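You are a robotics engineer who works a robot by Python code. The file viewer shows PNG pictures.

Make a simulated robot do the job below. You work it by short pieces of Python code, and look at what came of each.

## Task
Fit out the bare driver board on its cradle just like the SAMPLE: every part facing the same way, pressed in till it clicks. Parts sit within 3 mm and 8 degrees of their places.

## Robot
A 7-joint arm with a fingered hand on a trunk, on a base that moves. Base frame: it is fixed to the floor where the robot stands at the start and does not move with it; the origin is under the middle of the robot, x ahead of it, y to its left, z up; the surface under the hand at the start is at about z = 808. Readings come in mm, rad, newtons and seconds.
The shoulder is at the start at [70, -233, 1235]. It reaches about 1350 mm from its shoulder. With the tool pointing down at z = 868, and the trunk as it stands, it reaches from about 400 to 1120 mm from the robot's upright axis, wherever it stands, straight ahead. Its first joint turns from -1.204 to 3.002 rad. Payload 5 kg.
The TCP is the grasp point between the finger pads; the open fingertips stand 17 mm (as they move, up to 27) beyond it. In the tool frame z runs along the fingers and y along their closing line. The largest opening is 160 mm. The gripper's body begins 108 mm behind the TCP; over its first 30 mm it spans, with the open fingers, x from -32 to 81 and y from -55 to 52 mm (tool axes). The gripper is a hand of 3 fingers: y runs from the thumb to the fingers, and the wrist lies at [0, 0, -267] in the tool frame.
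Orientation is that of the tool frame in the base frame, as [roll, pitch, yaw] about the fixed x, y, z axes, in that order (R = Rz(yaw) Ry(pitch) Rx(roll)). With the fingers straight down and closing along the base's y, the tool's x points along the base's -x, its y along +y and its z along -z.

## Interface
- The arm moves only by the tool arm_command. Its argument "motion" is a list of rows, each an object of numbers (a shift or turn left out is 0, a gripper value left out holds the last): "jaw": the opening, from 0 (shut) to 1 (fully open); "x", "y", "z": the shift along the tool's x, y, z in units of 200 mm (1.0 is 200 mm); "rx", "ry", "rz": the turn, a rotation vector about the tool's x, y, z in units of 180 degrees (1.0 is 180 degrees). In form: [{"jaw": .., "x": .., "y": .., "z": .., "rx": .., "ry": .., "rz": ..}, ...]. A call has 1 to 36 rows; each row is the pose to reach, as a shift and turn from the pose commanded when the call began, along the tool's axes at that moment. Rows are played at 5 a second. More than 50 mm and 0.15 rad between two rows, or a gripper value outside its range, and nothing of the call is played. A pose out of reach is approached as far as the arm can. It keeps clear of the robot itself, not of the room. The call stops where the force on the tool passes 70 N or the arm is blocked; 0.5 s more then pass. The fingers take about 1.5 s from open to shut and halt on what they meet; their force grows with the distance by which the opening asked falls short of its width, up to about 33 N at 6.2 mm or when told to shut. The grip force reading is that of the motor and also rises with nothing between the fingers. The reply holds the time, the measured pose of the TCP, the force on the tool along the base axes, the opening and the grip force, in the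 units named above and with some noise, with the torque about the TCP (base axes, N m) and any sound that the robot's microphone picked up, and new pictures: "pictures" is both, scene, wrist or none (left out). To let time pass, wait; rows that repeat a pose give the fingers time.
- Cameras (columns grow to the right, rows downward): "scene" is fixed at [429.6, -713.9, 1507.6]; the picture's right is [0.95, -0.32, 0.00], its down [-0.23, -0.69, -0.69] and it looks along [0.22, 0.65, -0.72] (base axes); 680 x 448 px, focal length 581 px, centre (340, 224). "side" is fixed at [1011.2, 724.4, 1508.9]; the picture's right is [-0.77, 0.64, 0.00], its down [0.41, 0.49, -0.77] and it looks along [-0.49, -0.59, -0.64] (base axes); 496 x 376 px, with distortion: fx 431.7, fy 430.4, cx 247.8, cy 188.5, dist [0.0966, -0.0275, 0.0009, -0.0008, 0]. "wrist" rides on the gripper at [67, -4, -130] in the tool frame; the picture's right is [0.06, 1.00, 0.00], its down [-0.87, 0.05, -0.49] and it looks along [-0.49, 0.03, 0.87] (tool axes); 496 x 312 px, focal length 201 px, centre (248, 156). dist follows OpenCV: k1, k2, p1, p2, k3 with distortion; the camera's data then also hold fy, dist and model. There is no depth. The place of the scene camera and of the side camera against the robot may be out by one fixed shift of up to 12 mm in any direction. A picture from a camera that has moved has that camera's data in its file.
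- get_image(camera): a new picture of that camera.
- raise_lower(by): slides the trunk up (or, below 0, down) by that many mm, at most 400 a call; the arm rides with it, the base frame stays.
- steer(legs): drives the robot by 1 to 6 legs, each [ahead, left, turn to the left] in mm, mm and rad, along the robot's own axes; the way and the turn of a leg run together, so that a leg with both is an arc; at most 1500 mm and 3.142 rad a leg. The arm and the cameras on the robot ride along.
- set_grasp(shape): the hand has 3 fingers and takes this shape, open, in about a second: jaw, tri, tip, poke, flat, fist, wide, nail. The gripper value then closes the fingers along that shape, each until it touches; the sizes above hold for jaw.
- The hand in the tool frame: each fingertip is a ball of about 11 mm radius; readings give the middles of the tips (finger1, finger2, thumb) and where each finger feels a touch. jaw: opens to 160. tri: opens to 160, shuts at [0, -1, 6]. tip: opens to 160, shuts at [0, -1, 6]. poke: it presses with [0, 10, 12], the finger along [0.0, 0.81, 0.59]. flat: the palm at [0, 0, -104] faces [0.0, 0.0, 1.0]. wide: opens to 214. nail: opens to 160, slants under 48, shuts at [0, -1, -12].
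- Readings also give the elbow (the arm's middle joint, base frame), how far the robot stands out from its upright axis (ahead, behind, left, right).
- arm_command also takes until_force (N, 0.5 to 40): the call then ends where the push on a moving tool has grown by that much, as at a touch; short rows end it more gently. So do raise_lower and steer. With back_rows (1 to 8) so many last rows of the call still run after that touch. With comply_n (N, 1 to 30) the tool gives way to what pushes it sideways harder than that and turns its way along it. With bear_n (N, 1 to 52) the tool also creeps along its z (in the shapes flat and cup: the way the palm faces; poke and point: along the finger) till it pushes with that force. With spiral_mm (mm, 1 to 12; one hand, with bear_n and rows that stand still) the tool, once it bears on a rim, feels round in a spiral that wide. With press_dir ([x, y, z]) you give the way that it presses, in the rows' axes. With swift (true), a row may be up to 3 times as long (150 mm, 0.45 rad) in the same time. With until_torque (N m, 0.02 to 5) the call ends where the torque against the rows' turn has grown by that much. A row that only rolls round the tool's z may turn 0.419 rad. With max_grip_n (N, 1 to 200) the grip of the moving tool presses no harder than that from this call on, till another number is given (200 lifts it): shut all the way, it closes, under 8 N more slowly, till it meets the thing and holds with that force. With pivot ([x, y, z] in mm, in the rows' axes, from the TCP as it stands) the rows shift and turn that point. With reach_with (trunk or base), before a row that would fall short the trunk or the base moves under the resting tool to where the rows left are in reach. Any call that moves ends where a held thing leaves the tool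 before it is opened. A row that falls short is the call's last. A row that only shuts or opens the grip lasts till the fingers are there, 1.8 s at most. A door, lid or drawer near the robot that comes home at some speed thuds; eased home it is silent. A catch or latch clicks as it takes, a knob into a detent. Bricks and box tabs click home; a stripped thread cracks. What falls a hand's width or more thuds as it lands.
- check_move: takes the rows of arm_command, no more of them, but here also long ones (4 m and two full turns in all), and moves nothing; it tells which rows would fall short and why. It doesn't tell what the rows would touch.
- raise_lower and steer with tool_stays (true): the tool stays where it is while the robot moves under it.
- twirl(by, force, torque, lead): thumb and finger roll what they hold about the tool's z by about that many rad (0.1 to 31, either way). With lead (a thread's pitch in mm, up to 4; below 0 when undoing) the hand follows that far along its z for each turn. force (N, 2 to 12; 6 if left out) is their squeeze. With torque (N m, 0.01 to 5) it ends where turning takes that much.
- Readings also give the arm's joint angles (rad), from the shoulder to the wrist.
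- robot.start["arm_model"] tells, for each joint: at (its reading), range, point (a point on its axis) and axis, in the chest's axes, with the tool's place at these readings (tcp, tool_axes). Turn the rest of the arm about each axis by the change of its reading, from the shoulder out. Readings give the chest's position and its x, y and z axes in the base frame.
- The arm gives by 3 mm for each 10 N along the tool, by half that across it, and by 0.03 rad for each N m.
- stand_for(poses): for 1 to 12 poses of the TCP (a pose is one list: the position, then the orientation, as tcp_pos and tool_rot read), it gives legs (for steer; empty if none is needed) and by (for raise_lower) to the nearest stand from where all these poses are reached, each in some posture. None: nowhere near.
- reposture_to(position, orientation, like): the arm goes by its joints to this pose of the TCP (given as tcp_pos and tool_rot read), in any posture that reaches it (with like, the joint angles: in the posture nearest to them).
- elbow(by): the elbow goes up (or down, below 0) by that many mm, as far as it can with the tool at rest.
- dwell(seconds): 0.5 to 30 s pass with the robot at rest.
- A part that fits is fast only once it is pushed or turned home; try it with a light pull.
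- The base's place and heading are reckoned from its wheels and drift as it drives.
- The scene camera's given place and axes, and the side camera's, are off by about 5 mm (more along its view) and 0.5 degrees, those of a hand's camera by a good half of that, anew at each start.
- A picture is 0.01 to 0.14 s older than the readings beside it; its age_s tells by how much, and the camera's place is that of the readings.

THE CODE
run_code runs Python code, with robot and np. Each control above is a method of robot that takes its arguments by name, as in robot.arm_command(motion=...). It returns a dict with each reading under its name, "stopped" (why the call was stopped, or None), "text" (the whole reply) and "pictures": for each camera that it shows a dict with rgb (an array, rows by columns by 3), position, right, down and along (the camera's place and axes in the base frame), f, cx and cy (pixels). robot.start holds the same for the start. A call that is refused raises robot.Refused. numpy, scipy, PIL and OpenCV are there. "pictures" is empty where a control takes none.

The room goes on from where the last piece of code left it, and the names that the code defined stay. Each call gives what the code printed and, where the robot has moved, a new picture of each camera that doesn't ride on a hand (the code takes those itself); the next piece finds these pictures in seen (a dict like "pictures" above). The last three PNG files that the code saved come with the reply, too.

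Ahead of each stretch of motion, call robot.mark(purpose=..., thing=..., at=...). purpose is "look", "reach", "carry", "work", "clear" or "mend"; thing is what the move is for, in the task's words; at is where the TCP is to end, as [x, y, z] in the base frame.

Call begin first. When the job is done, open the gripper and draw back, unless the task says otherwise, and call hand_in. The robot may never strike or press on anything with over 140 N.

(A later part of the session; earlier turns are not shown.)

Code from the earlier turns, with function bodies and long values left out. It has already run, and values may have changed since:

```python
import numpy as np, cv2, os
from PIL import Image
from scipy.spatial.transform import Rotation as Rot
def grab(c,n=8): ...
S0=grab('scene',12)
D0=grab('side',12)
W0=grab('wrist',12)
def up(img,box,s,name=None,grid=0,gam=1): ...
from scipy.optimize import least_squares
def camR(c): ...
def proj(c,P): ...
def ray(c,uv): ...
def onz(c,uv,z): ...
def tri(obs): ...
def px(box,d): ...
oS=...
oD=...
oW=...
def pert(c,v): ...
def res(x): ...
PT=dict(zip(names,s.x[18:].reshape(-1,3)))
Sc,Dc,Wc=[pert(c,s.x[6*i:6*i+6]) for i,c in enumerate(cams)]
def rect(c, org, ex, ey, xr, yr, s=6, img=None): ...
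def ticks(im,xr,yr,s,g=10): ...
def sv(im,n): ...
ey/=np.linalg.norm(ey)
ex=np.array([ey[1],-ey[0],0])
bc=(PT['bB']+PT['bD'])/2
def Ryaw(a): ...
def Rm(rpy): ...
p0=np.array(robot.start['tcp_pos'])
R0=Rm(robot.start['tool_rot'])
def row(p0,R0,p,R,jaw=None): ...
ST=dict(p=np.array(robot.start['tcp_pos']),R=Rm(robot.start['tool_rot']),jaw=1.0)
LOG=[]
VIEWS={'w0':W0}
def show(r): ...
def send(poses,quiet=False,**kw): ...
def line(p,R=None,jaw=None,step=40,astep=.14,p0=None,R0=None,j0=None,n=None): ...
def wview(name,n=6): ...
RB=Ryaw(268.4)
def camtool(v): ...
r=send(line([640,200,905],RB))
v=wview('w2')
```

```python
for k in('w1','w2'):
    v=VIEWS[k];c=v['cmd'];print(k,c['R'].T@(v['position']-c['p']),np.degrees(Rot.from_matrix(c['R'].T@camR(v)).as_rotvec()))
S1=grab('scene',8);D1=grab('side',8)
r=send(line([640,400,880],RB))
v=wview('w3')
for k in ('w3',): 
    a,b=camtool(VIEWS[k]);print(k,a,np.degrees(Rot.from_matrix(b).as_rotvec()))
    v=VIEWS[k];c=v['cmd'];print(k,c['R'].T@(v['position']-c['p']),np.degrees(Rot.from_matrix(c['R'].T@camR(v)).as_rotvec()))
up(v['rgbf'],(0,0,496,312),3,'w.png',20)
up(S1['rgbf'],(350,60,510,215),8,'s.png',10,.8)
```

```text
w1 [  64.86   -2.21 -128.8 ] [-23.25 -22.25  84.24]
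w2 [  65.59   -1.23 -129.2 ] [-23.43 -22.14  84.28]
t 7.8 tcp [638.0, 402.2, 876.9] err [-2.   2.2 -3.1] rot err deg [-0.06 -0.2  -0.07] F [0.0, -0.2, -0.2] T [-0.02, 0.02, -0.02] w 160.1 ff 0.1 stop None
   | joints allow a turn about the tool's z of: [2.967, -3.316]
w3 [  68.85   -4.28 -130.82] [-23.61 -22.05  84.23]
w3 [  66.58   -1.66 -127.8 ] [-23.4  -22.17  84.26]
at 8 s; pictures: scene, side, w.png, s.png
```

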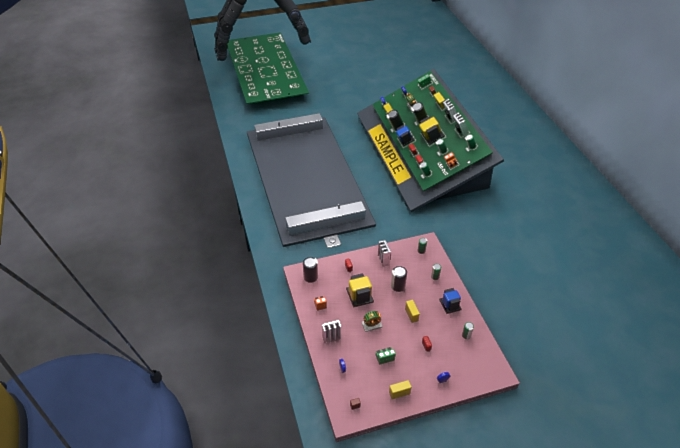

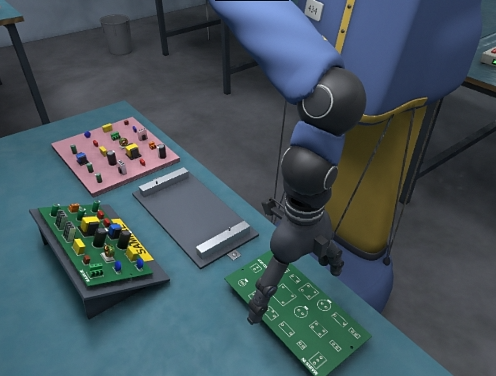

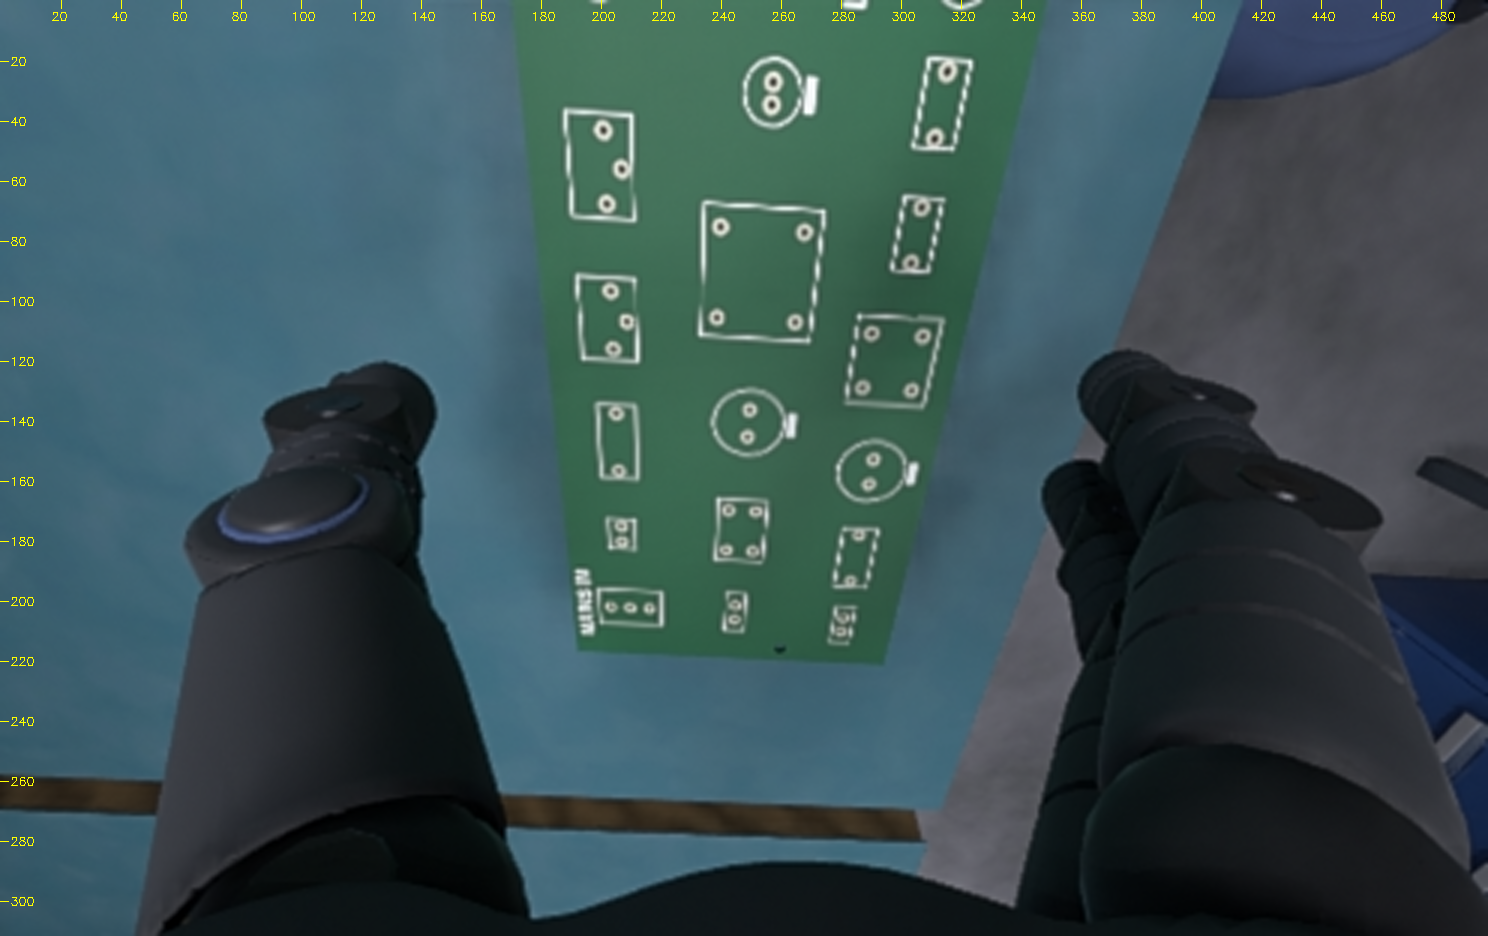

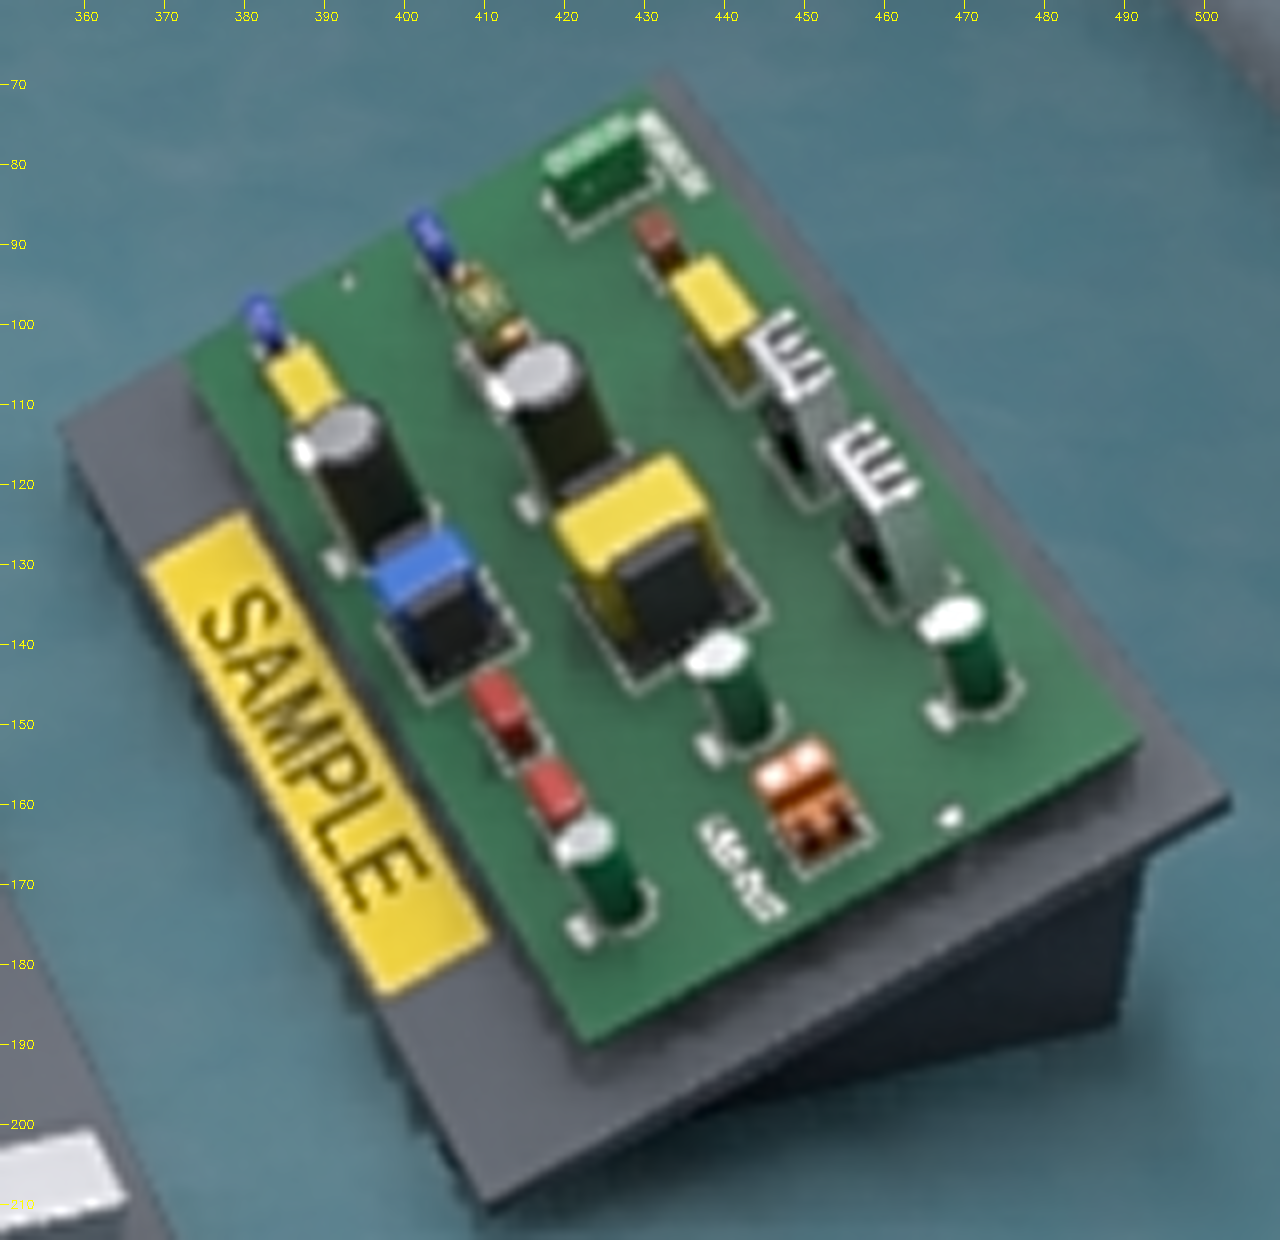

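```python
from scipy import ndimage as ndi
def samp(img,uv):
    uv=np.asarray(uv,float)
    return np.stack([ndi.map_coordinates(img[...,k],[uv[...,1],uv[...,0]],order=3,mode='nearest') for k in range(3)],-1)
def edgepts(img,a,b,w=2.5,t0=.08,t1=.92,feat=None):
    a=np.asarray(a,float);b=np.asarray(b,float);L=np.linalg.norm(b-a);d=(b-a)/L;n=np.array([-d[1],d[0]])
    ts=np.linspace(t0,t1,max(6,int(L*(t1-t0))));ss=np.arange(-w,w+.01,.1)
    uv=a+ts[:,None,None]*(b-a)+ss[None,:,None]*n
    c=samp(img,uv)
    if feat is not None:c=feat(c)[...,None]
    g=np.linalg.norm(np.gradient(c,axis=1),axis=2)
    g=ndi.gaussian_filter(g,(1,2));i=g.argmax(1)
    ok=(i>0)&(i<len(ss)-1)&(uv[:,len(ss)//2,0]>2)&(uv[:,len(ss)//2,1]>2)&(uv[:,len(ss)//2,0]<img.shape[1]-3)&(uv[:,len(ss)//2,1]<img.shape[0]-3)
    return (a+ts[:,None]*(b-a)+ss[i][:,None]*n)[ok]
def fitline(P):
    m=np.ones(len(P),bool)
    for _ in range(4):
        c=P[m].mean(0);n=np.linalg.svd(P[m]-c)[2][1];e=(P-c)@n;m=np.abs(e)<max(.15,2.5*np.median(np.abs(e)))
    return np.r_[n,-n@c]
def refpoly(img,o,keys,feat=None,w=2.):
    L=[fitline(edgepts(img,o[keys[i]],o[keys[(i+1)%len(keys)]],feat=feat,w=w)) for i in range(len(keys))]
    for i,k in enumerate(keys):
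        x=np.cross(L[i-1],L[i]);o[k]=x[:2]/x[2]
o1=px((0,0,3),dict(r1ls=(638,191),r1ss=(962,213),r1sl=(951,271),r1ll=(640,250),p1=(739,245),r2ls=(649,657),r2ss=(861,666),r2sl=(858,693),r2ll=(650,683),p2=(788,672),plls=(613,148),bB=(653,757),bA=(838,767),h1=(710,768),fsl=(1060,27),sA=(367,204)))
o2=px((0,0,3),dict(r2ls=(569,233),r2ss=(964,259),r2sl=(951,324),r2ll=(575,300),p2=(829,267),plll=(553,322),plsl=(963,346),bB=(592,493),bA=(903,510),bC=(618,847),bD=(826,855),h1=(690,513),h2=(755,847),sD=(235,254)))
o3=px((0,0,3),dict(bC=(577,651),bD=(884,665),h2=(780,650)))
w1,w2,w3=VIEWS['w1'],VIEWS['w2'],VIEWS['w3']
R1=['r1ls','r1ss','r1sl','r1ll'];R2=['r2ls','r2ss','r2sl','r2ll']
for im,o,ks in[(w1,o1,R1),(w1,o1,R2),(w2,o2,R2),(W0,oW,R1),(W0,oW,R2),(S0,oS,R1),(S0,oS,R2),(D0,oD,R1),(D0,oD,R2)]:
    old={k:o[k].copy() for k in ks};refpoly(im['rgbf'],o,ks,w=1.5);print([np.round(o[k]-old[k],1).tolist() for k in ks])
PL=dict(gcapA=(-44,-102.5),redA=(-44,-74),redB=(-44,-42.3),blueT=(-44,-4),bcapA=(-44,36),yboxA=(-44,74),discA=(-44,108),orange=(0,-110),gcapB=(0,-74.3),yelT=(0,-28.4),bcapB=(0,20),toroid=(0,64),discB=(0,104),gcapC=(44,-98.5),hsA=(44,-54.3),hsB=(44,-12.2),yboxB=(44,30),fuse=(44,68),gterm=(42,104.3))
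PADS=dict(gcap=[(0,-2.6),(0,2.6)],red=[(0,-7.5),(0,7.5)],blueT=[(-8,-9),(-8,9),(8,-9),(8,9)],bcap=[(0,-5),(0,5)],ybox=[(0,-11.3),(0,11.3)],disc=[(0,-3.8),(0,3.8)],orange=[(-3.7,0),(3.7,0)],yelT=[(-12,-13),(-12,13),(12,-13),(12,13)],toroid=[(-5,-9),(-5,9),(5,-9),(5,9)],hs=[(0,-9),(0,9),(-5,0)],fuse=[(0,-3.5),(0,3.5)],gterm=[(-7.6,0),(0,0),(7.6,0)])
def kind(n): return n if n in PADS else n[:-1]
ims=[]
for v in(w2,w3):
    im=ticks(rect(v,bc,ex,ey,(-75,75),(-140,140),5),(-75,75),(-140,140),5)
    for n,c in PL.items():
        for q in PADS[kind(n)]: cv2.circle(im,(int((c[1]+q[1]+140)*5),int((c[0]+q[0]+75)*5)),2,(255,0,0),-1)
    ims.append(im)
sv(np.vstack(ims),'w.png')
a=up(w1['rgbf'],(230,65,262,97),16);b=up(w2['rgbf'],(260,73,292,105),16);c=up(w2['rgbf'],(214,155,246,187),16)
sv(np.hstack([a,b,c]),'s.png')
```

```text
[[0.2, 0.4], [0.2, 0.5], [-0.1, -0.1], [-0.3, 0.2]]
[[-0.5, 0.1], [0.2, 0.3], [-0.5, -0.0], [0.3, 0.2]]
[[0.0, 0.1], [0.3, -0.2], [-0.4, 0.0], [0.0, 0.4]]
[[0.1, -0.4], [0.1, -0.1], [-0.2, 0.1], [-0.4, 0.0]]
[[-0.3, -0.1], [0.3, -0.0], [0.2, 0.2], [0.3, -0.4]]
[[-0.1, 0.7], [0.0, -0.2], [0.1, 0.2], [-0.2, 0.2]]
[[0.1, 0.3], [0.2, 0.1], [0.0, -0.1], [-0.0, -0.1]]
[[-0.0, 0.1], [0.3, 0.3], [-0.4, 0.1], [-0.1, -0.0]]
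[[-0.3, -0.3], [-0.2, -0.0], [0.5, 0.3], [-0.0, 0.0]]
at 8 s; pictures: w.png, s.png
```

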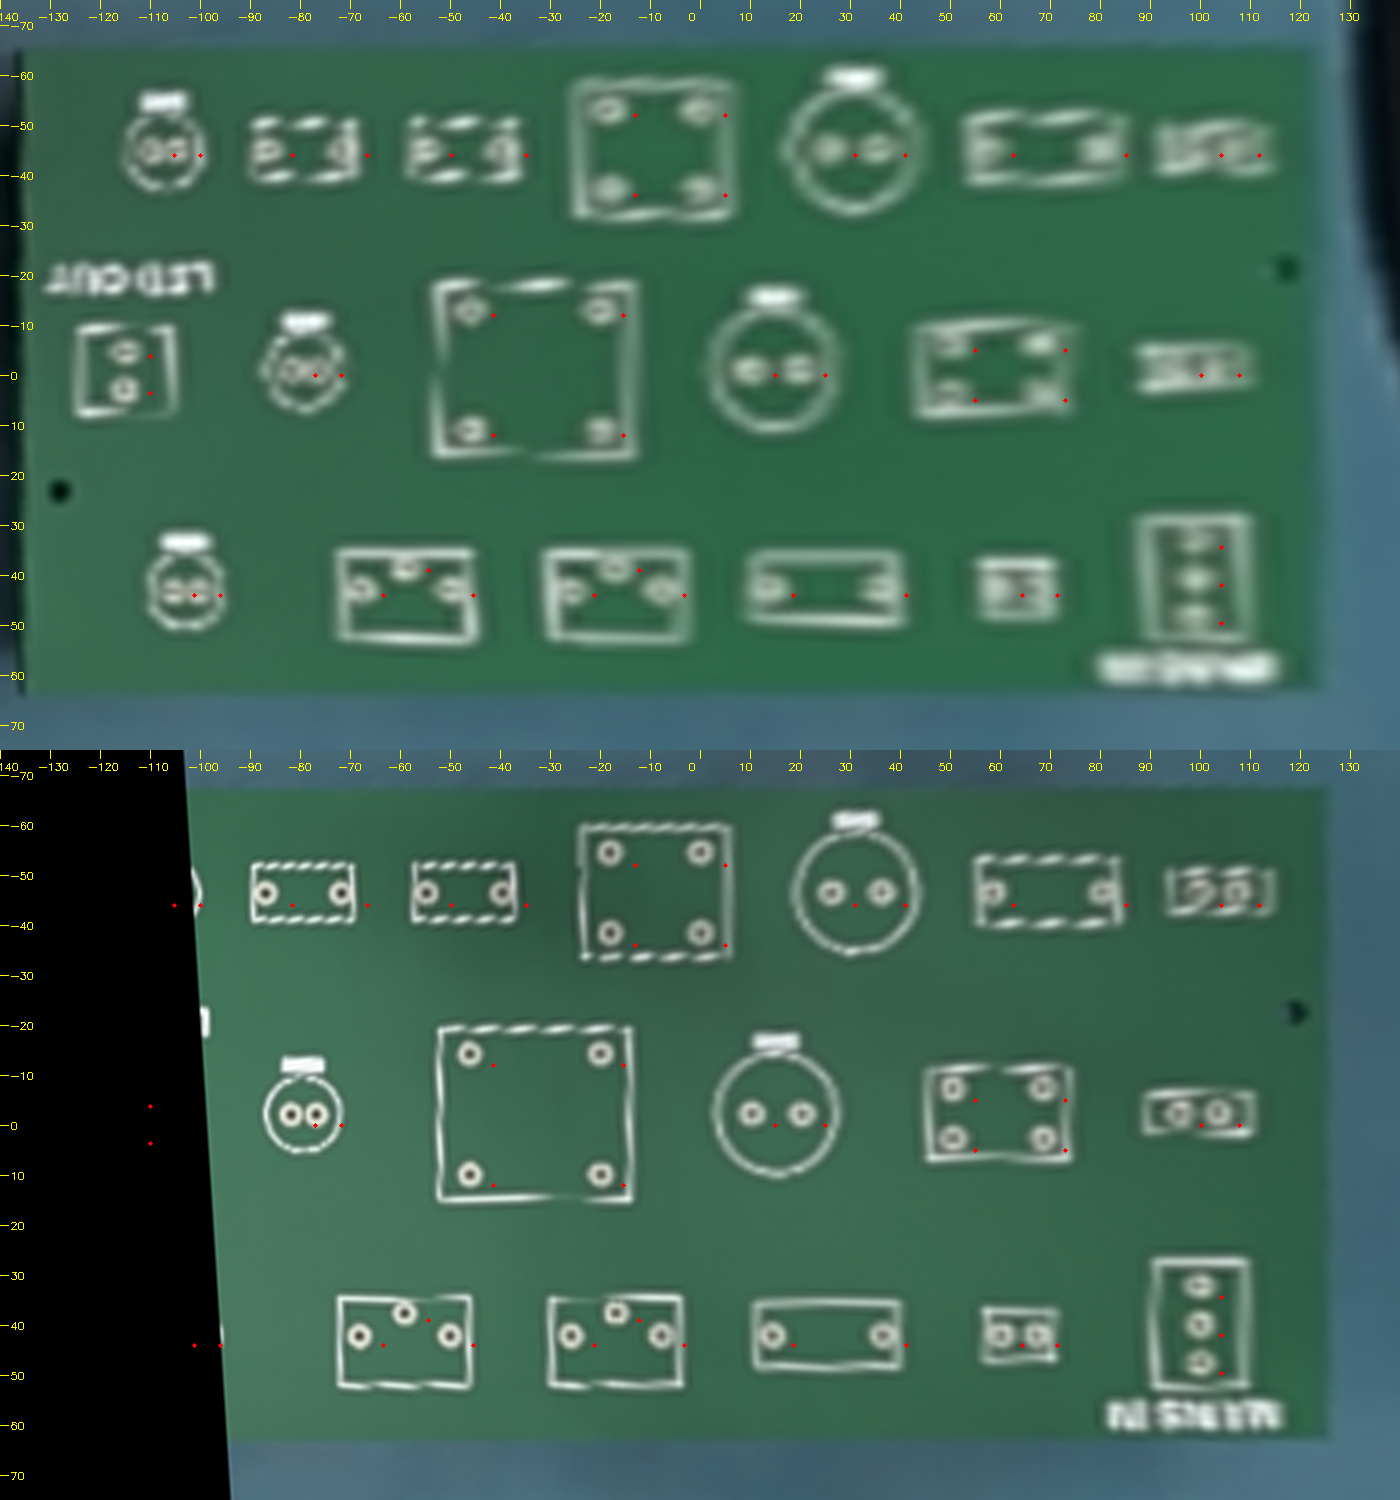

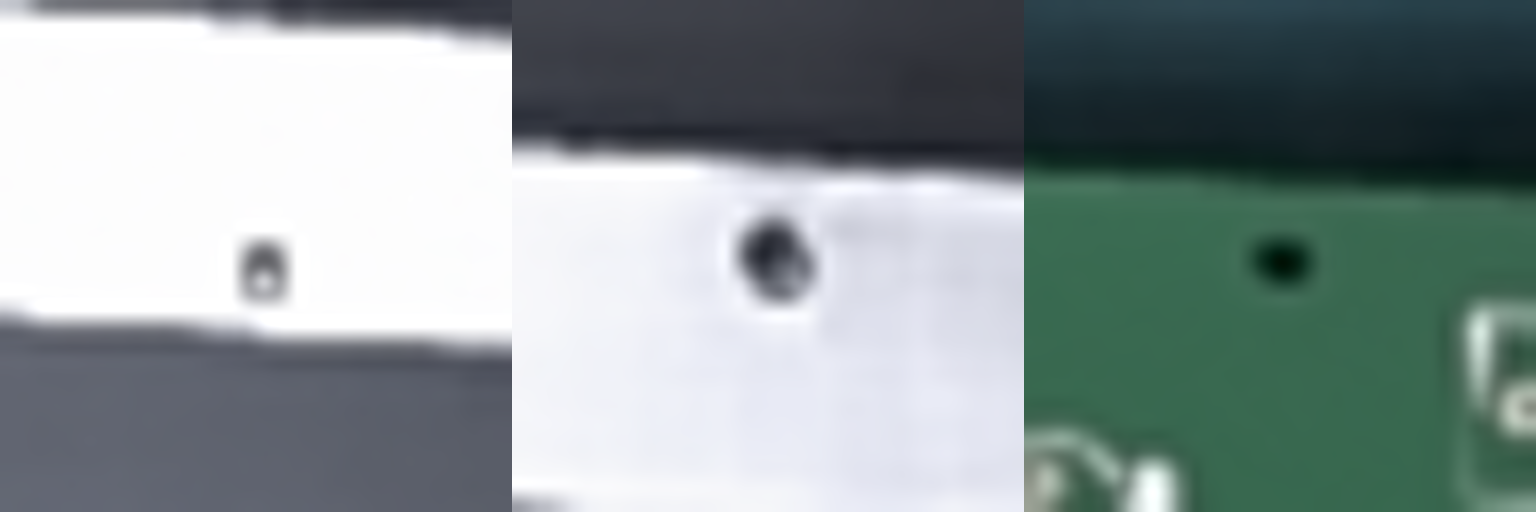

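```python
def padtmpl(pads,s,blur,ro=2.2,ri=.85):
    m=np.abs(np.array(pads)).max(0)+2.9
    X,Y=np.meshgrid(np.arange(-int(m[0]*s),int(m[0]*s)+1)/s,np.arange(-int(m[1]*s),int(m[1]*s)+1)/s,indexing='ij')
    T=np.zeros_like(X);M=np.zeros_like(X)
    for q in pads:
        d=np.hypot(X-q[0],Y-q[1]);T=np.maximum(T,np.clip((ro-d)*s+.5,0,1)*np.clip((d-ri)*s+.5,0,1));M=np.maximum(M,d<2.7)
    return ndi.gaussian_filter(T,blur*s).astype(np.float32),M.astype(np.float32)
def rectf(c,org,ex,ey,xr,yr,s):
    vs=np.arange(int(xr[0]*s),int(xr[1]*s)+1)/s;us=np.arange(int(yr[0]*s),int(yr[1]*s)+1)/s
    U,V=np.meshgrid(us,vs);P=np.asarray(org)+V[...,None]*np.asarray(ex)+U[...,None]*np.asarray(ey)
    uv=proj(c,P.reshape(-1,3)).reshape(*U.shape,2).astype(np.float32)
    return cv2.remap(c['rgbf'],uv[...,0],uv[...,1],cv2.INTER_CUBIC),vs,us
def findpads(c,org,ex,ey,pads,sr=2.,blur=.5,s=10):
    T,M=padtmpl(pads,s,blur);hx,hy=(T.shape[0]//2)/s,(T.shape[1]//2)/s
    im,vs,us=rectf(c,org,ex,ey,(-hx-sr,hx+sr),(-hy-sr,hy+sr),s)
    r=cv2.matchTemplate(im[...,0].copy(),T,cv2.TM_CCOEFF_NORMED,mask=M);r=np.nan_to_num(r,nan=-1,posinf=-1,neginf=-1)
    i,j=np.unravel_index(r.argmax(),r.shape)
    return np.array([vs[i+T.shape[0]//2],us[j+T.shape[1]//2]]),r.max()
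PADS['gcap']=[(0,-2.5),(0,2.5)];PADS['ybox']=[(0,-11.1),(0,11.1)];PADS['disc']=[(0,-3.75),(0,3.75)];PADS['orange']=[(-3.75,0),(3.75,0)];PADS['hs']=[(0,-9),(0,9),(-4.5,0)]
D0['rgbf'][:]=D0['rgbf']
for nm,v,o,off,bl in(('w2',w2,o2,(-1,-4.7),.8),('w3',w3,o3,(-2.2,-4.6),.5),('D',dict(Dc),oD,(0,0),1.),('w0',Wc,oW,(0,0),.8)):
    out=[]
    for n,c in PL.items():
        org=bc+ex*(c[0]+off[0])+ey*(c[1]+off[1]);uv=proj(v,org)[0]
        if not(8<uv[0]<488 and 8<uv[1]<v['rgb'].shape[0]-8):continue
        d,sc=findpads(v,org,ex,ey,PADS[kind(n)],blur=bl)
        out.append((n,d.round(1).tolist(),round(float(sc),2)))
        if sc>.6:o['P'+n]=proj(v,org+ex*d[0]+ey*d[1])[0]
    print(nm,out)
def blob(img,uv,r=3,sign=-1):
    uv=np.asarray(uv,float)
    for _ in range(3):
        g=np.arange(-r,r+.01,.25);X,Y=np.meshgrid(g,g);c=samp(img,np.stack([X+uv[0],Y+uv[1]],-1))[...,1]
        d=np.hypot(X,Y);bg=np.median(c[(d>r-.8)&(d<=r)]);w=np.clip(sign*(c-bg),0,None)*(d<r);w=np.clip(w-.25*w.max(),0,None)
        uv=uv+[np.sum(w*X)/w.sum(),np.sum(w*Y)/w.sum()]
    return uv
for v,o,k in[(w2,o2,'h1'),(w2,o2,'h2'),(w3,o3,'h2'),(D0,oD,'h1'),(D0,oD,'h2'),(W0,oW,'h1'),(w1,o1,'h1')]:
    n=blob(v['rgbf'],o[k],2.5);print(k,n-o[k]);o[k]=n
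```

```text
w2 [('gcapA', [0.1, 0.2], 0.74), ('redA', [0.0, 0.4], 0.48), ('redB', [-0.2, -0.1], 0.46), ('blueT', [-0.1, 0.0], 0.74), ('bcapA', [-0.1, -0.4], 0.76), ('yboxA', [-0.3, -1.1], 0.64), ('discA', [1.6, -0.5], 0.41), ('orange', [0.4, -0.1], 0.76), ('gcapB', [-0.1, 1.4], 0.54), ('yelT', [0.1, 0.6], 0.74), ('bcapB', [-0.1, -0.6], 0.8), ('toroid', [-0.3, 0.4], 0.44), ('discB', [1.3, -0.4], 0.55), ('gcapC', [0.4, 0.5], 0.82), ('hsA', [0.1, 0.4], 0.47), ('hsB', [0.2, 0.3], 0.48), ('yboxB', [0.1, 0.6], 0.57), ('fuse', [-0.7, 1.1], 0.4), ('gterm', [-0.3, -0.4], 0.74)]
w3 [('redA', [-0.1, -0.7], 0.62), ('redB', [-0.2, -0.3], 0.62), ('blueT', [-0.3, -0.3], 0.85), ('bcapA', [-0.3, 0.0], 0.89), ('yboxA', [-0.4, 0.3], 0.62), ('discA', [-0.7, 0.6], 0.57), ('gcapB', [0.1, -0.3], 0.83), ('yelT', [0.1, 0.1], 0.83), ('bcapB', [0.0, 0.0], 0.89), ('toroid', [-0.1, 0.3], 0.81), ('discB', [-0.2, 0.5], 0.66), ('hsA', [0.4, -0.1], 0.8), ('hsB', [0.3, 0.0], 0.84), ('yboxB', [0.3, 0.2], 0.67), ('fuse', [0.2, 0.5], 0.71), ('gterm', [0.1, 0.5], 0.75)]
D [('gcapA', [0.0, 0.2], 0.82), ('redA', [-0.4, -2.0], 0.57), ('redB', [-0.9, 1.1], 0.54), ('blueT', [-0.5, -0.6], 0.73), ('bcapA', [-0.4, -0.7], 0.84), ('yboxA', [-0.8, -1.5], 0.57), ('discA', [-0.1, -0.1], 0.61), ('orange', [-0.3, -0.3], 0.77), ('gcapB', [-0.2, 0.1], 0.78), ('yelT', [-0.3, 0.3], 0.68), ('bcapB', [-0.1, -0.3], 0.65), ('toroid', [-0.4, -0.1], 0.87), ('discB', [-0.6, 0.1], 0.77), ('gcapC', [-0.3, -0.1], 0.79), ('hsA', [0.8, -1.3], 0.41), ('hsB', [-0.1, 0.0], 0.56), ('yboxB', [0.1, 1.7], 0.64), ('fuse', [-0.5, -1.3], 0.63), ('gterm', [-0.4, -0.2], 0.61)]
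w0 [('gcapA', [0.1, 2.0], 0.49), ('orange', [-1.1, 1.2], 0.5), ('gcapB', [-0.5, 2.0], 0.64), ('gcapC', [1.0, 2.0], 0.63), ('hsA', [-0.3, 1.3], 0.47)]
h1 [0.19 0.38]
h2 [-0.15  0.22]
h2 [ 0.06 -0.01]
h1 [0.1  0.07]
h2 [0.02 0.05]
h1 [-0.1   0.11]
h1 [ 0.15 -3.05]
at 8 s; pictures: none, as the robot has not moved
```

```python
o1.pop('h1')
for k in list(oW):
    if k.startswith('P'):oW.pop(k)
for k in('PyboxB','Pfuse','PbcapB','Pgterm','PdiscA'):oD.pop(k,None)
o2.pop('PyboxA',None)
o1['p1']=np.array([230+263/16-.5,65+262/16-.5]);o2['p2']=np.array([260+(772-512)/16-.5,73+252/16-.5])
def mount(c,m):
    q=dict(c);R=camR(c);q['position']=c['position']+R@m[:3];R=R@Rot.from_rotvec(m[3:6]).as_matrix();q['right'],q['down'],q['along']=R.T;return q
def BA(fixed,wr,sp=.3,sr=.0007,verbose=True):
    allv=fixed+wr;O=[o for _,o in allv];nv=len(allv)
    names=[k for k in sorted(set().union(*O)) if sum(k in o for o in O)>1]
    X0=np.array([tri([(c,o[k]) for c,o in allv if k in o]) for k in names])
    idxs=[[j for j,k in enumerate(names) if k in o] for o in O];obs=[np.array([o[names[j]] for j in idx]) for o,idx in zip(O,idxs)]
    def cam(x,i):
        c=allv[i][0]
        if i>=len(fixed):c=mount(c,x[:6])
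        return pert(c,x[6+6*i:12+6*i])
    def res(x):
        X=x[6+6*nv:].reshape(-1,3);r=[x[:3]/2,x[3:6]/.004]
        for i in range(nv):
            r.append(((proj(cam(x,i),X[idxs[i]])-obs[i])/.25).ravel())
            f=i<len(fixed);r.append(x[6+6*i:9+6*i]/(8 if f else sp));r.append(x[9+6*i:12+6*i]/(.006 if f else sr))
        return np.concatenate(r)
    s=least_squares(res,np.r_[np.zeros(6+6*nv),X0.ravel()],x_scale='jac',loss='soft_l1',f_scale=1.5)
    X=s.x[6+6*nv:].reshape(-1,3)
    cov=np.linalg.inv(s.jac.T@s.jac);sd=np.sqrt(np.diag(cov))
    if verbose:
        print('rms',np.sqrt(np.mean(s.fun**2)),'cost',s.cost);print(s.x[:6+6*nv].reshape(-1,6)*[1,1,1,57.3,57.3,57.3]);print('sd mount',sd[:6]*[1,1,1,57.3,57.3,57.3])
        for i in range(nv):print(i,np.sqrt(np.mean((proj(cam(s.x,i),X[idxs[i]])-obs[i])**2)))
    return s.x[:6],[cam(s.x,i) for i in range(nv)],dict(zip(names,X))
for sp,sr in((.1,.0002),(1.,.002)):
    MT,CC,PT=BA([(S0,oS),(D0,oD)],[(W0,oW),(w1,o1),(w2,o2),(w3,o3)],sp,sr)
    for k in('bA','bB','bC','bD','h1','h2','p1','p2','r1ss','r1ll','r2ss','r2ll','fsl','fls','PyelT','PbcapB'):print(k,PT[k])
```

```text
rms 0.7489268431270589 cost 61.07672529386798
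[[-2.82 -0.23 -0.52 -0.14  0.04  0.02]
 [ 6.73 -0.87 -3.3  -0.23  0.05 -0.04]
 [ 4.9  -3.04 -4.32 -0.2   0.24 -0.02]
 [-0.   -0.   -0.    0.    0.    0.  ]
 [ 0.08 -0.02 -0.01 -0.   -0.01 -0.  ]
 [-0.67  0.07  0.11  0.01  0.01  0.  ]
 [ 0.09 -0.04 -0.09 -0.   -0.   -0.  ]]
sd mount [0.5  1.02 1.71 0.07 0.05 0.06]
0 0.2008874426361805
1 0.16252400980606047
2 0.16389165293329774
3 0.13720839136997295
4 0.15243420828811408
5 0.13391076004186697
bA [570.33 270.44 824.75]
bB [699.42 267.47 823.6 ]
bC [706.89 529.26 823.24]
bD [576.2  530.83 824.24]
h1 [658.89 275.11 825.42]
h2 [621.17 522.83 825.32]
p1 [649.8  -73.76 829.02]
p2 [612.43 172.92 829.26]
r1ss [560.66 -88.41 828.25]
r1ll [691.1  -69.48 828.27]
r2ss [567.49 169.06 827.56]
r2ll [697.28 187.79 828.3 ]
fsl [ 533.47 -152.23  812.86]
fls [ 776.25 -438.81  814.18]
PyelT [637.3  371.23 825.14]
PbcapB [638.48 419.43 824.59]
rms 0.5626390095522353 cost 41.63602675446216
[[-1.85  0.75 -0.22 -0.03  0.01 -0.02]
 [ 7.22  1.8  -3.11 -0.27  0.06 -0.  ]
 [ 3.7  -2.2  -6.56 -0.31  0.28  0.01]
 [-0.2  -0.36 -0.1   0.08  0.03  0.06]
 [ 0.29  0.2   0.55  0.03 -0.03 -0.01]
 [-0.72  0.02  0.49  0.05 -0.01 -0.05]
 [ 0.43  0.13 -0.86 -0.05 -0.03  0.01]]
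sd mount [1.13 1.29 1.76 0.11 0.13 0.13]
0 0.17771320570146748
1 0.13971785043099944
2 0.16402561416916583
3 0.12576201135018542
4 0.1325160569660866
5 0.04302325473478572
bA [569.75 270.92 825.35]
bB [698.71 267.99 824.17]
bC [705.7  527.52 824.56]
bD [575.95 530.52 824.48]
h1 [658.18 275.63 825.99]
h2 [620.69 522.56 825.53]
p1 [649.33 -72.93 830.  ]
p2 [611.79 173.53 829.89]
r1ss [560.39 -87.62 829.31]
r1ll [690.58 -68.64 829.24]
r2ss [566.92 169.65 828.25]
r2ll [696.55 188.4  828.87]
fsl [ 533.24 -151.34  814.05]
fls [ 775.79 -436.99  815.29]
PyelT [636.83 371.59 825.74]
PbcapB [638.   419.36 825.35]
at 8 s; pictures: none, as the robot has not moved
```

```python
CT=[camtool(VIEWS[k]) for k in VIEWS]
cp=np.mean([a for a,b in CT],0);cR=Rot.from_matrix([b for a,b in CT]).mean().as_matrix()
print(cp,cR.T)
def toolcam(m,v=None):
    c=dict(position=cp.copy(),right=cR[:,0],down=cR[:,1],along=cR[:,2],f=200.9,cx=248.,cy=156.)
    c=mount(c,m)
    if v is not None:c['rgbf']=v['rgbf'];c['rgb']=v['rgb']
    return c
def sphere_outline(c,P,r):
    d=np.asarray(P)-c['position'];L=np.linalg.norm(d);d=d/L;a=np.cross(d,[1,0,0]);a/=np.linalg.norm(a);b=np.cross(d,a)
    t=np.linspace(0,2*np.pi,90);rr=r*np.sqrt(1-(r/L)**2)
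    return proj(c,c['position']+d*(L-r*r/L)+rr*(np.cos(t)[:,None]*a+np.sin(t)[:,None]*b))
def dots(im,box,s,uv,col=(255,0,0),r=1):
    for u,v in np.atleast_2d(uv): cv2.circle(im,(int(round((u-box[0]+.5)*s-.5)),int(round((v-box[1]+.5)*s-.5))),r,col,-1)
    return im
tips=[[14.9,90.,6.5],[-15.1,90,6.7],[.1,-92.7,4.7]]
ims=[]
for box in((90,105,170,195),(335,105,415,195)):
    im=up(w3['rgbf'],box,9,None,10,.6)
    for P in tips:
        dots(im,box,9,sphere_outline(toolcam(np.zeros(6)),P,11),(255,0,0));dots(im,box,9,sphere_outline(toolcam(MT),P,11),(0,255,0))
    ims.append(im)
sv(np.hstack(ims),'w.png')
```

```text
[  67.75   -4.99 -129.23] [[ 0.06  1.   -0.  ]
 [-0.87  0.06 -0.49]
 [-0.49  0.03  0.87]]
at 8 s; pictures: w.png
```

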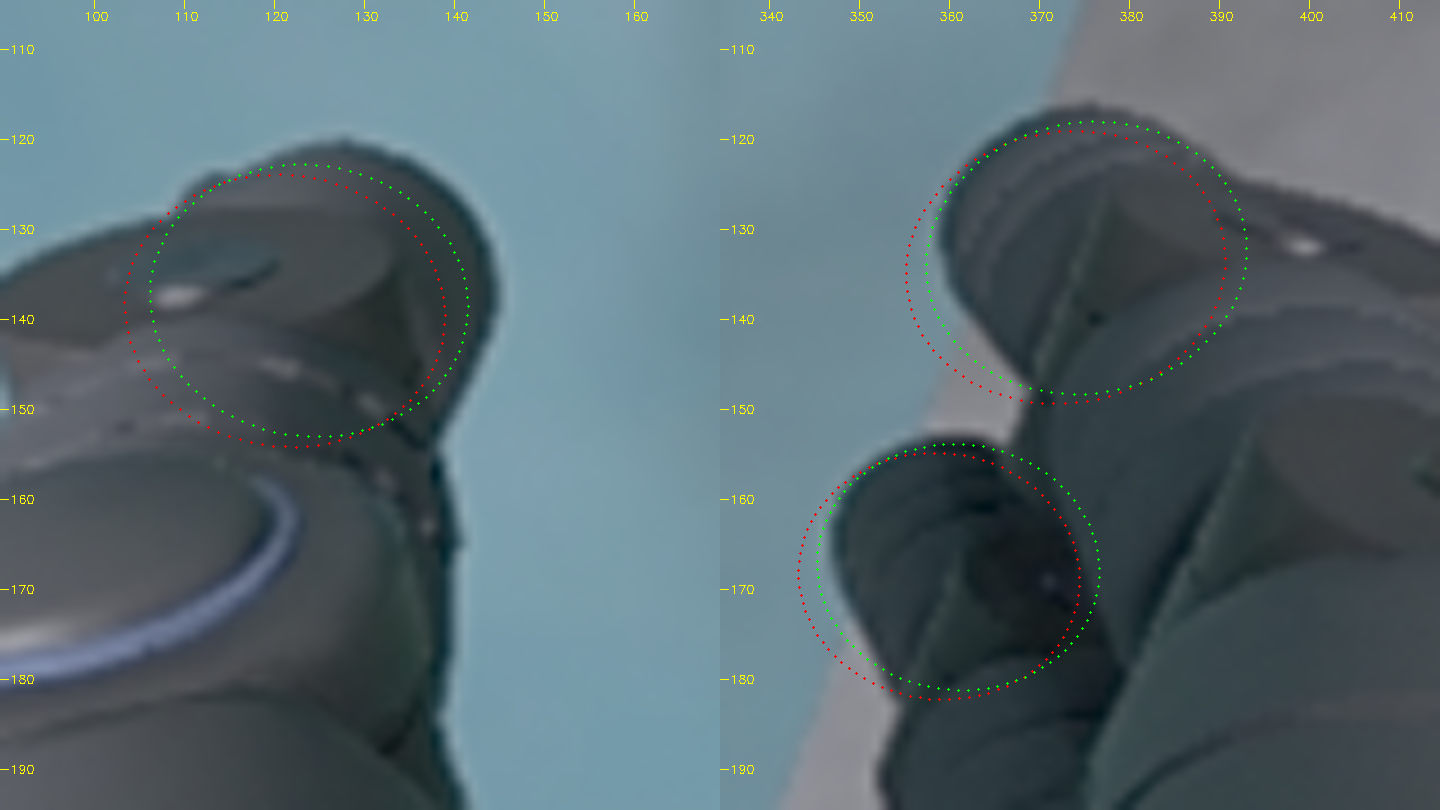

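```python
def radial(img,c0,angs,r0,w=4):
    out=[]
    for a in np.radians(angs):
        d=np.array([np.cos(a),-np.sin(a)]);ss=np.arange(r0-w,r0+w,.1);c=samp(img,np.array(c0)+ss[:,None]*d).sum(1)
        g=ndi.gaussian_filter1d(np.gradient(c),2);out.append(np.array(c0)+ss[np.abs(g).argmax()]*d)
    return np.array(out)
E=[radial(w3['rgbf'],(376,132),np.arange(50,185,5),16.5),radial(w3['rgbf'],(361,167),np.arange(85,180,5),14.5,3),radial(w3['rgbf'],(127,137),np.arange(-15,115,5),17)]
def rs(x):
    m=MT.copy();m[:3]=x[:3];c=toolcam(m);r=[]
    for e,P,rad in zip(E,tips,(x[3],x[3],22.7-x[3])):
        d=ray(c,e);d/=np.linalg.norm(d,axis=1)[:,None];r.append((np.linalg.norm(np.cross(d,np.array(P)-c['position']),axis=1)-rad)/.3)
    return np.r_[np.concatenate(r),x[:3]/3,(x[3]-10.85)/.2]
s=least_squares(rs,[-2,0,0,11]);print(s.x,np.std(s.fun)*.3)
MF=MT.copy();MF[:3]=s.x[:3];TC=toolcam(MF);print(TC['position'])
# board pose from w3 in the tool frame
Pn=[k for k in o3 if k[0]=='P']
BP={k:np.array([(PT[k]-PT['PbcapB'])@ex,(PT[k]-PT['PbcapB'])@ey+20]) for k in PT if k[0]=='P' or k in('h1','h2','bA','bB','bC','bD')}
for k in BP:print(k,BP[k],PT[k][2].round(1))
def toolpose(cam):  # pose of the tool from a (corrected) camera pose
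    R=camR(cam)@camR(TC).T;return cam['position']-R@TC['position'],R
for k,c in zip(VIEWS,CC[2:]):
    p,R=toolpose(c);print(k,p,VIEWS[k]['read']['tcp_pos'],Rot.from_matrix(R).as_euler('xyz',degrees=True))
```

```text
[-3.06  2.13 -1.41 10.91] 0.2611615613936871
[  66.39   -7.97 -131.5 ]
PbcapA [-43.67  35.45] 825.9
PbcapB [ 0. 20.] 825.3
PblueT [-43.65  -4.26] 826.0
PdiscB [ -0.29 103.71] 825.2
PgcapA [ -43.63 -101.79] 825.6
PgcapB [  0.15 -73.53] 825.6
PgcapC [ 44.23 -97.65] 825.8
Pgterm [ 41.52 103.19] 826.1
Porange [   0.38 -109.57] 825.6
Ptoroid [-0.12 63.78] 825.3
PyelT [  0.15 -27.78] 825.7
bA [ -64.13 -130.27] 825.4
bB [  64.87 -129.64] 824.2
bC [ 64.7  129.98] 824.6
bD [-65.08 129.41] 824.5
h1 [  24.14 -123.12] 826.0
h2 [-20.14 122.68] 825.5
w0 [ 679.14 -126.52 1118.65] [678.5, -128.4, 1121.4] [179.94  -0.1  179.94]
w1 [642.28 -47.78 958.23] [642.7, -47.3, 959.6] [-179.65   -0.12  -91.66]
w2 [634.82 201.46 903.64] [635.4, 202.3, 905.2] [-179.86   -0.07  -91.7 ]
w3 [636.44 400.36 875.78] [638.0, 402.2, 876.9] [-179.79   -0.16  -91.63]
at 8 s; pictures: none, as the robot has not moved
```

```python
Sc,Dc=CC[0],CC[1]
def withimg(c,v):
    q=dict(c);q['rgb']=v['rgb'];q['rgbf']=v.get('rgbf',v['rgb'].astype(np.float32));return q
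p,R=toolpose(CC[4])
a=ticks(rect(withimg(Sc,S1),p,R[:,2],R[:,1],(-170,30),(-130,130),4),(-170,30),(-130,130),4)
sv(a,'s.png')
D2=grab('side',6);p,R=toolpose(CC[5])
a=ticks(rect(withimg(Dc,D2),p,R[:,2],R[:,1],(-170,30),(-130,130),4),(-170,30),(-130,130),4)
sv(a,'d.png')
```

```text
at 8 s; pictures: s.png, d.png
```

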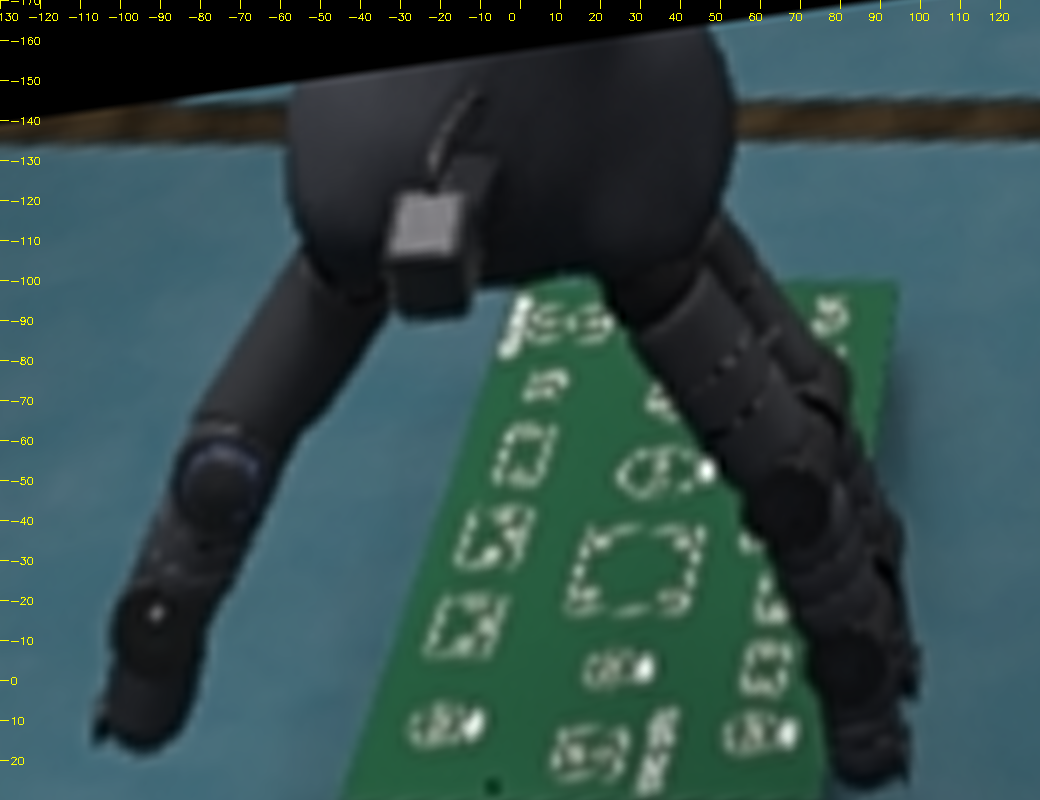

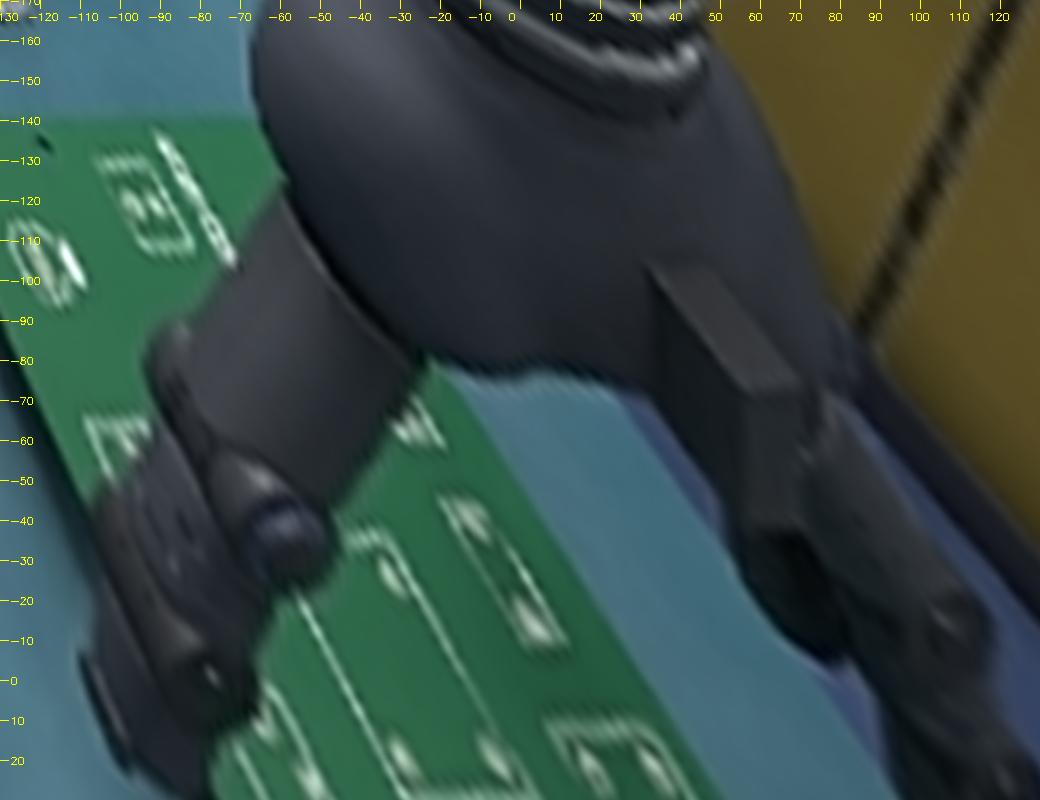

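```python
p,R=toolpose(CC[5]);ST['p']=p;ST['R']=R
RB=Ryaw(268.42)
robot.mark(purpose='reach',thing='bare driver board',at=[637,399,829])
g=np.array([636.7,399.3,828.8])
P=line(g,RB,jaw=145/160,step=13)
r=send(P);print(r['fingertips'])
v=wview('w4')
up(v['rgbf'],(0,0,496,312),3,'w.png',20,.8)
```

```text
t 9.1 tcp [638.1, 401.3, 831.1] err [1.4 2.  2.3] rot err deg [-0.12 -0.15  0.02] F [0.3, -0.3, 0.2] T [-0.01, -0.01, -0.02] w 146.2 ff 0.0 stop None
   | joints allow a turn about the tool's z of: [2.967, -3.142]
[[14.8, 83.4, 6.7], [-14.6, 84.1, 6.5], [0.3, -82.7, 4.9]]
at 9 s; pictures: scene, side, w.png
```

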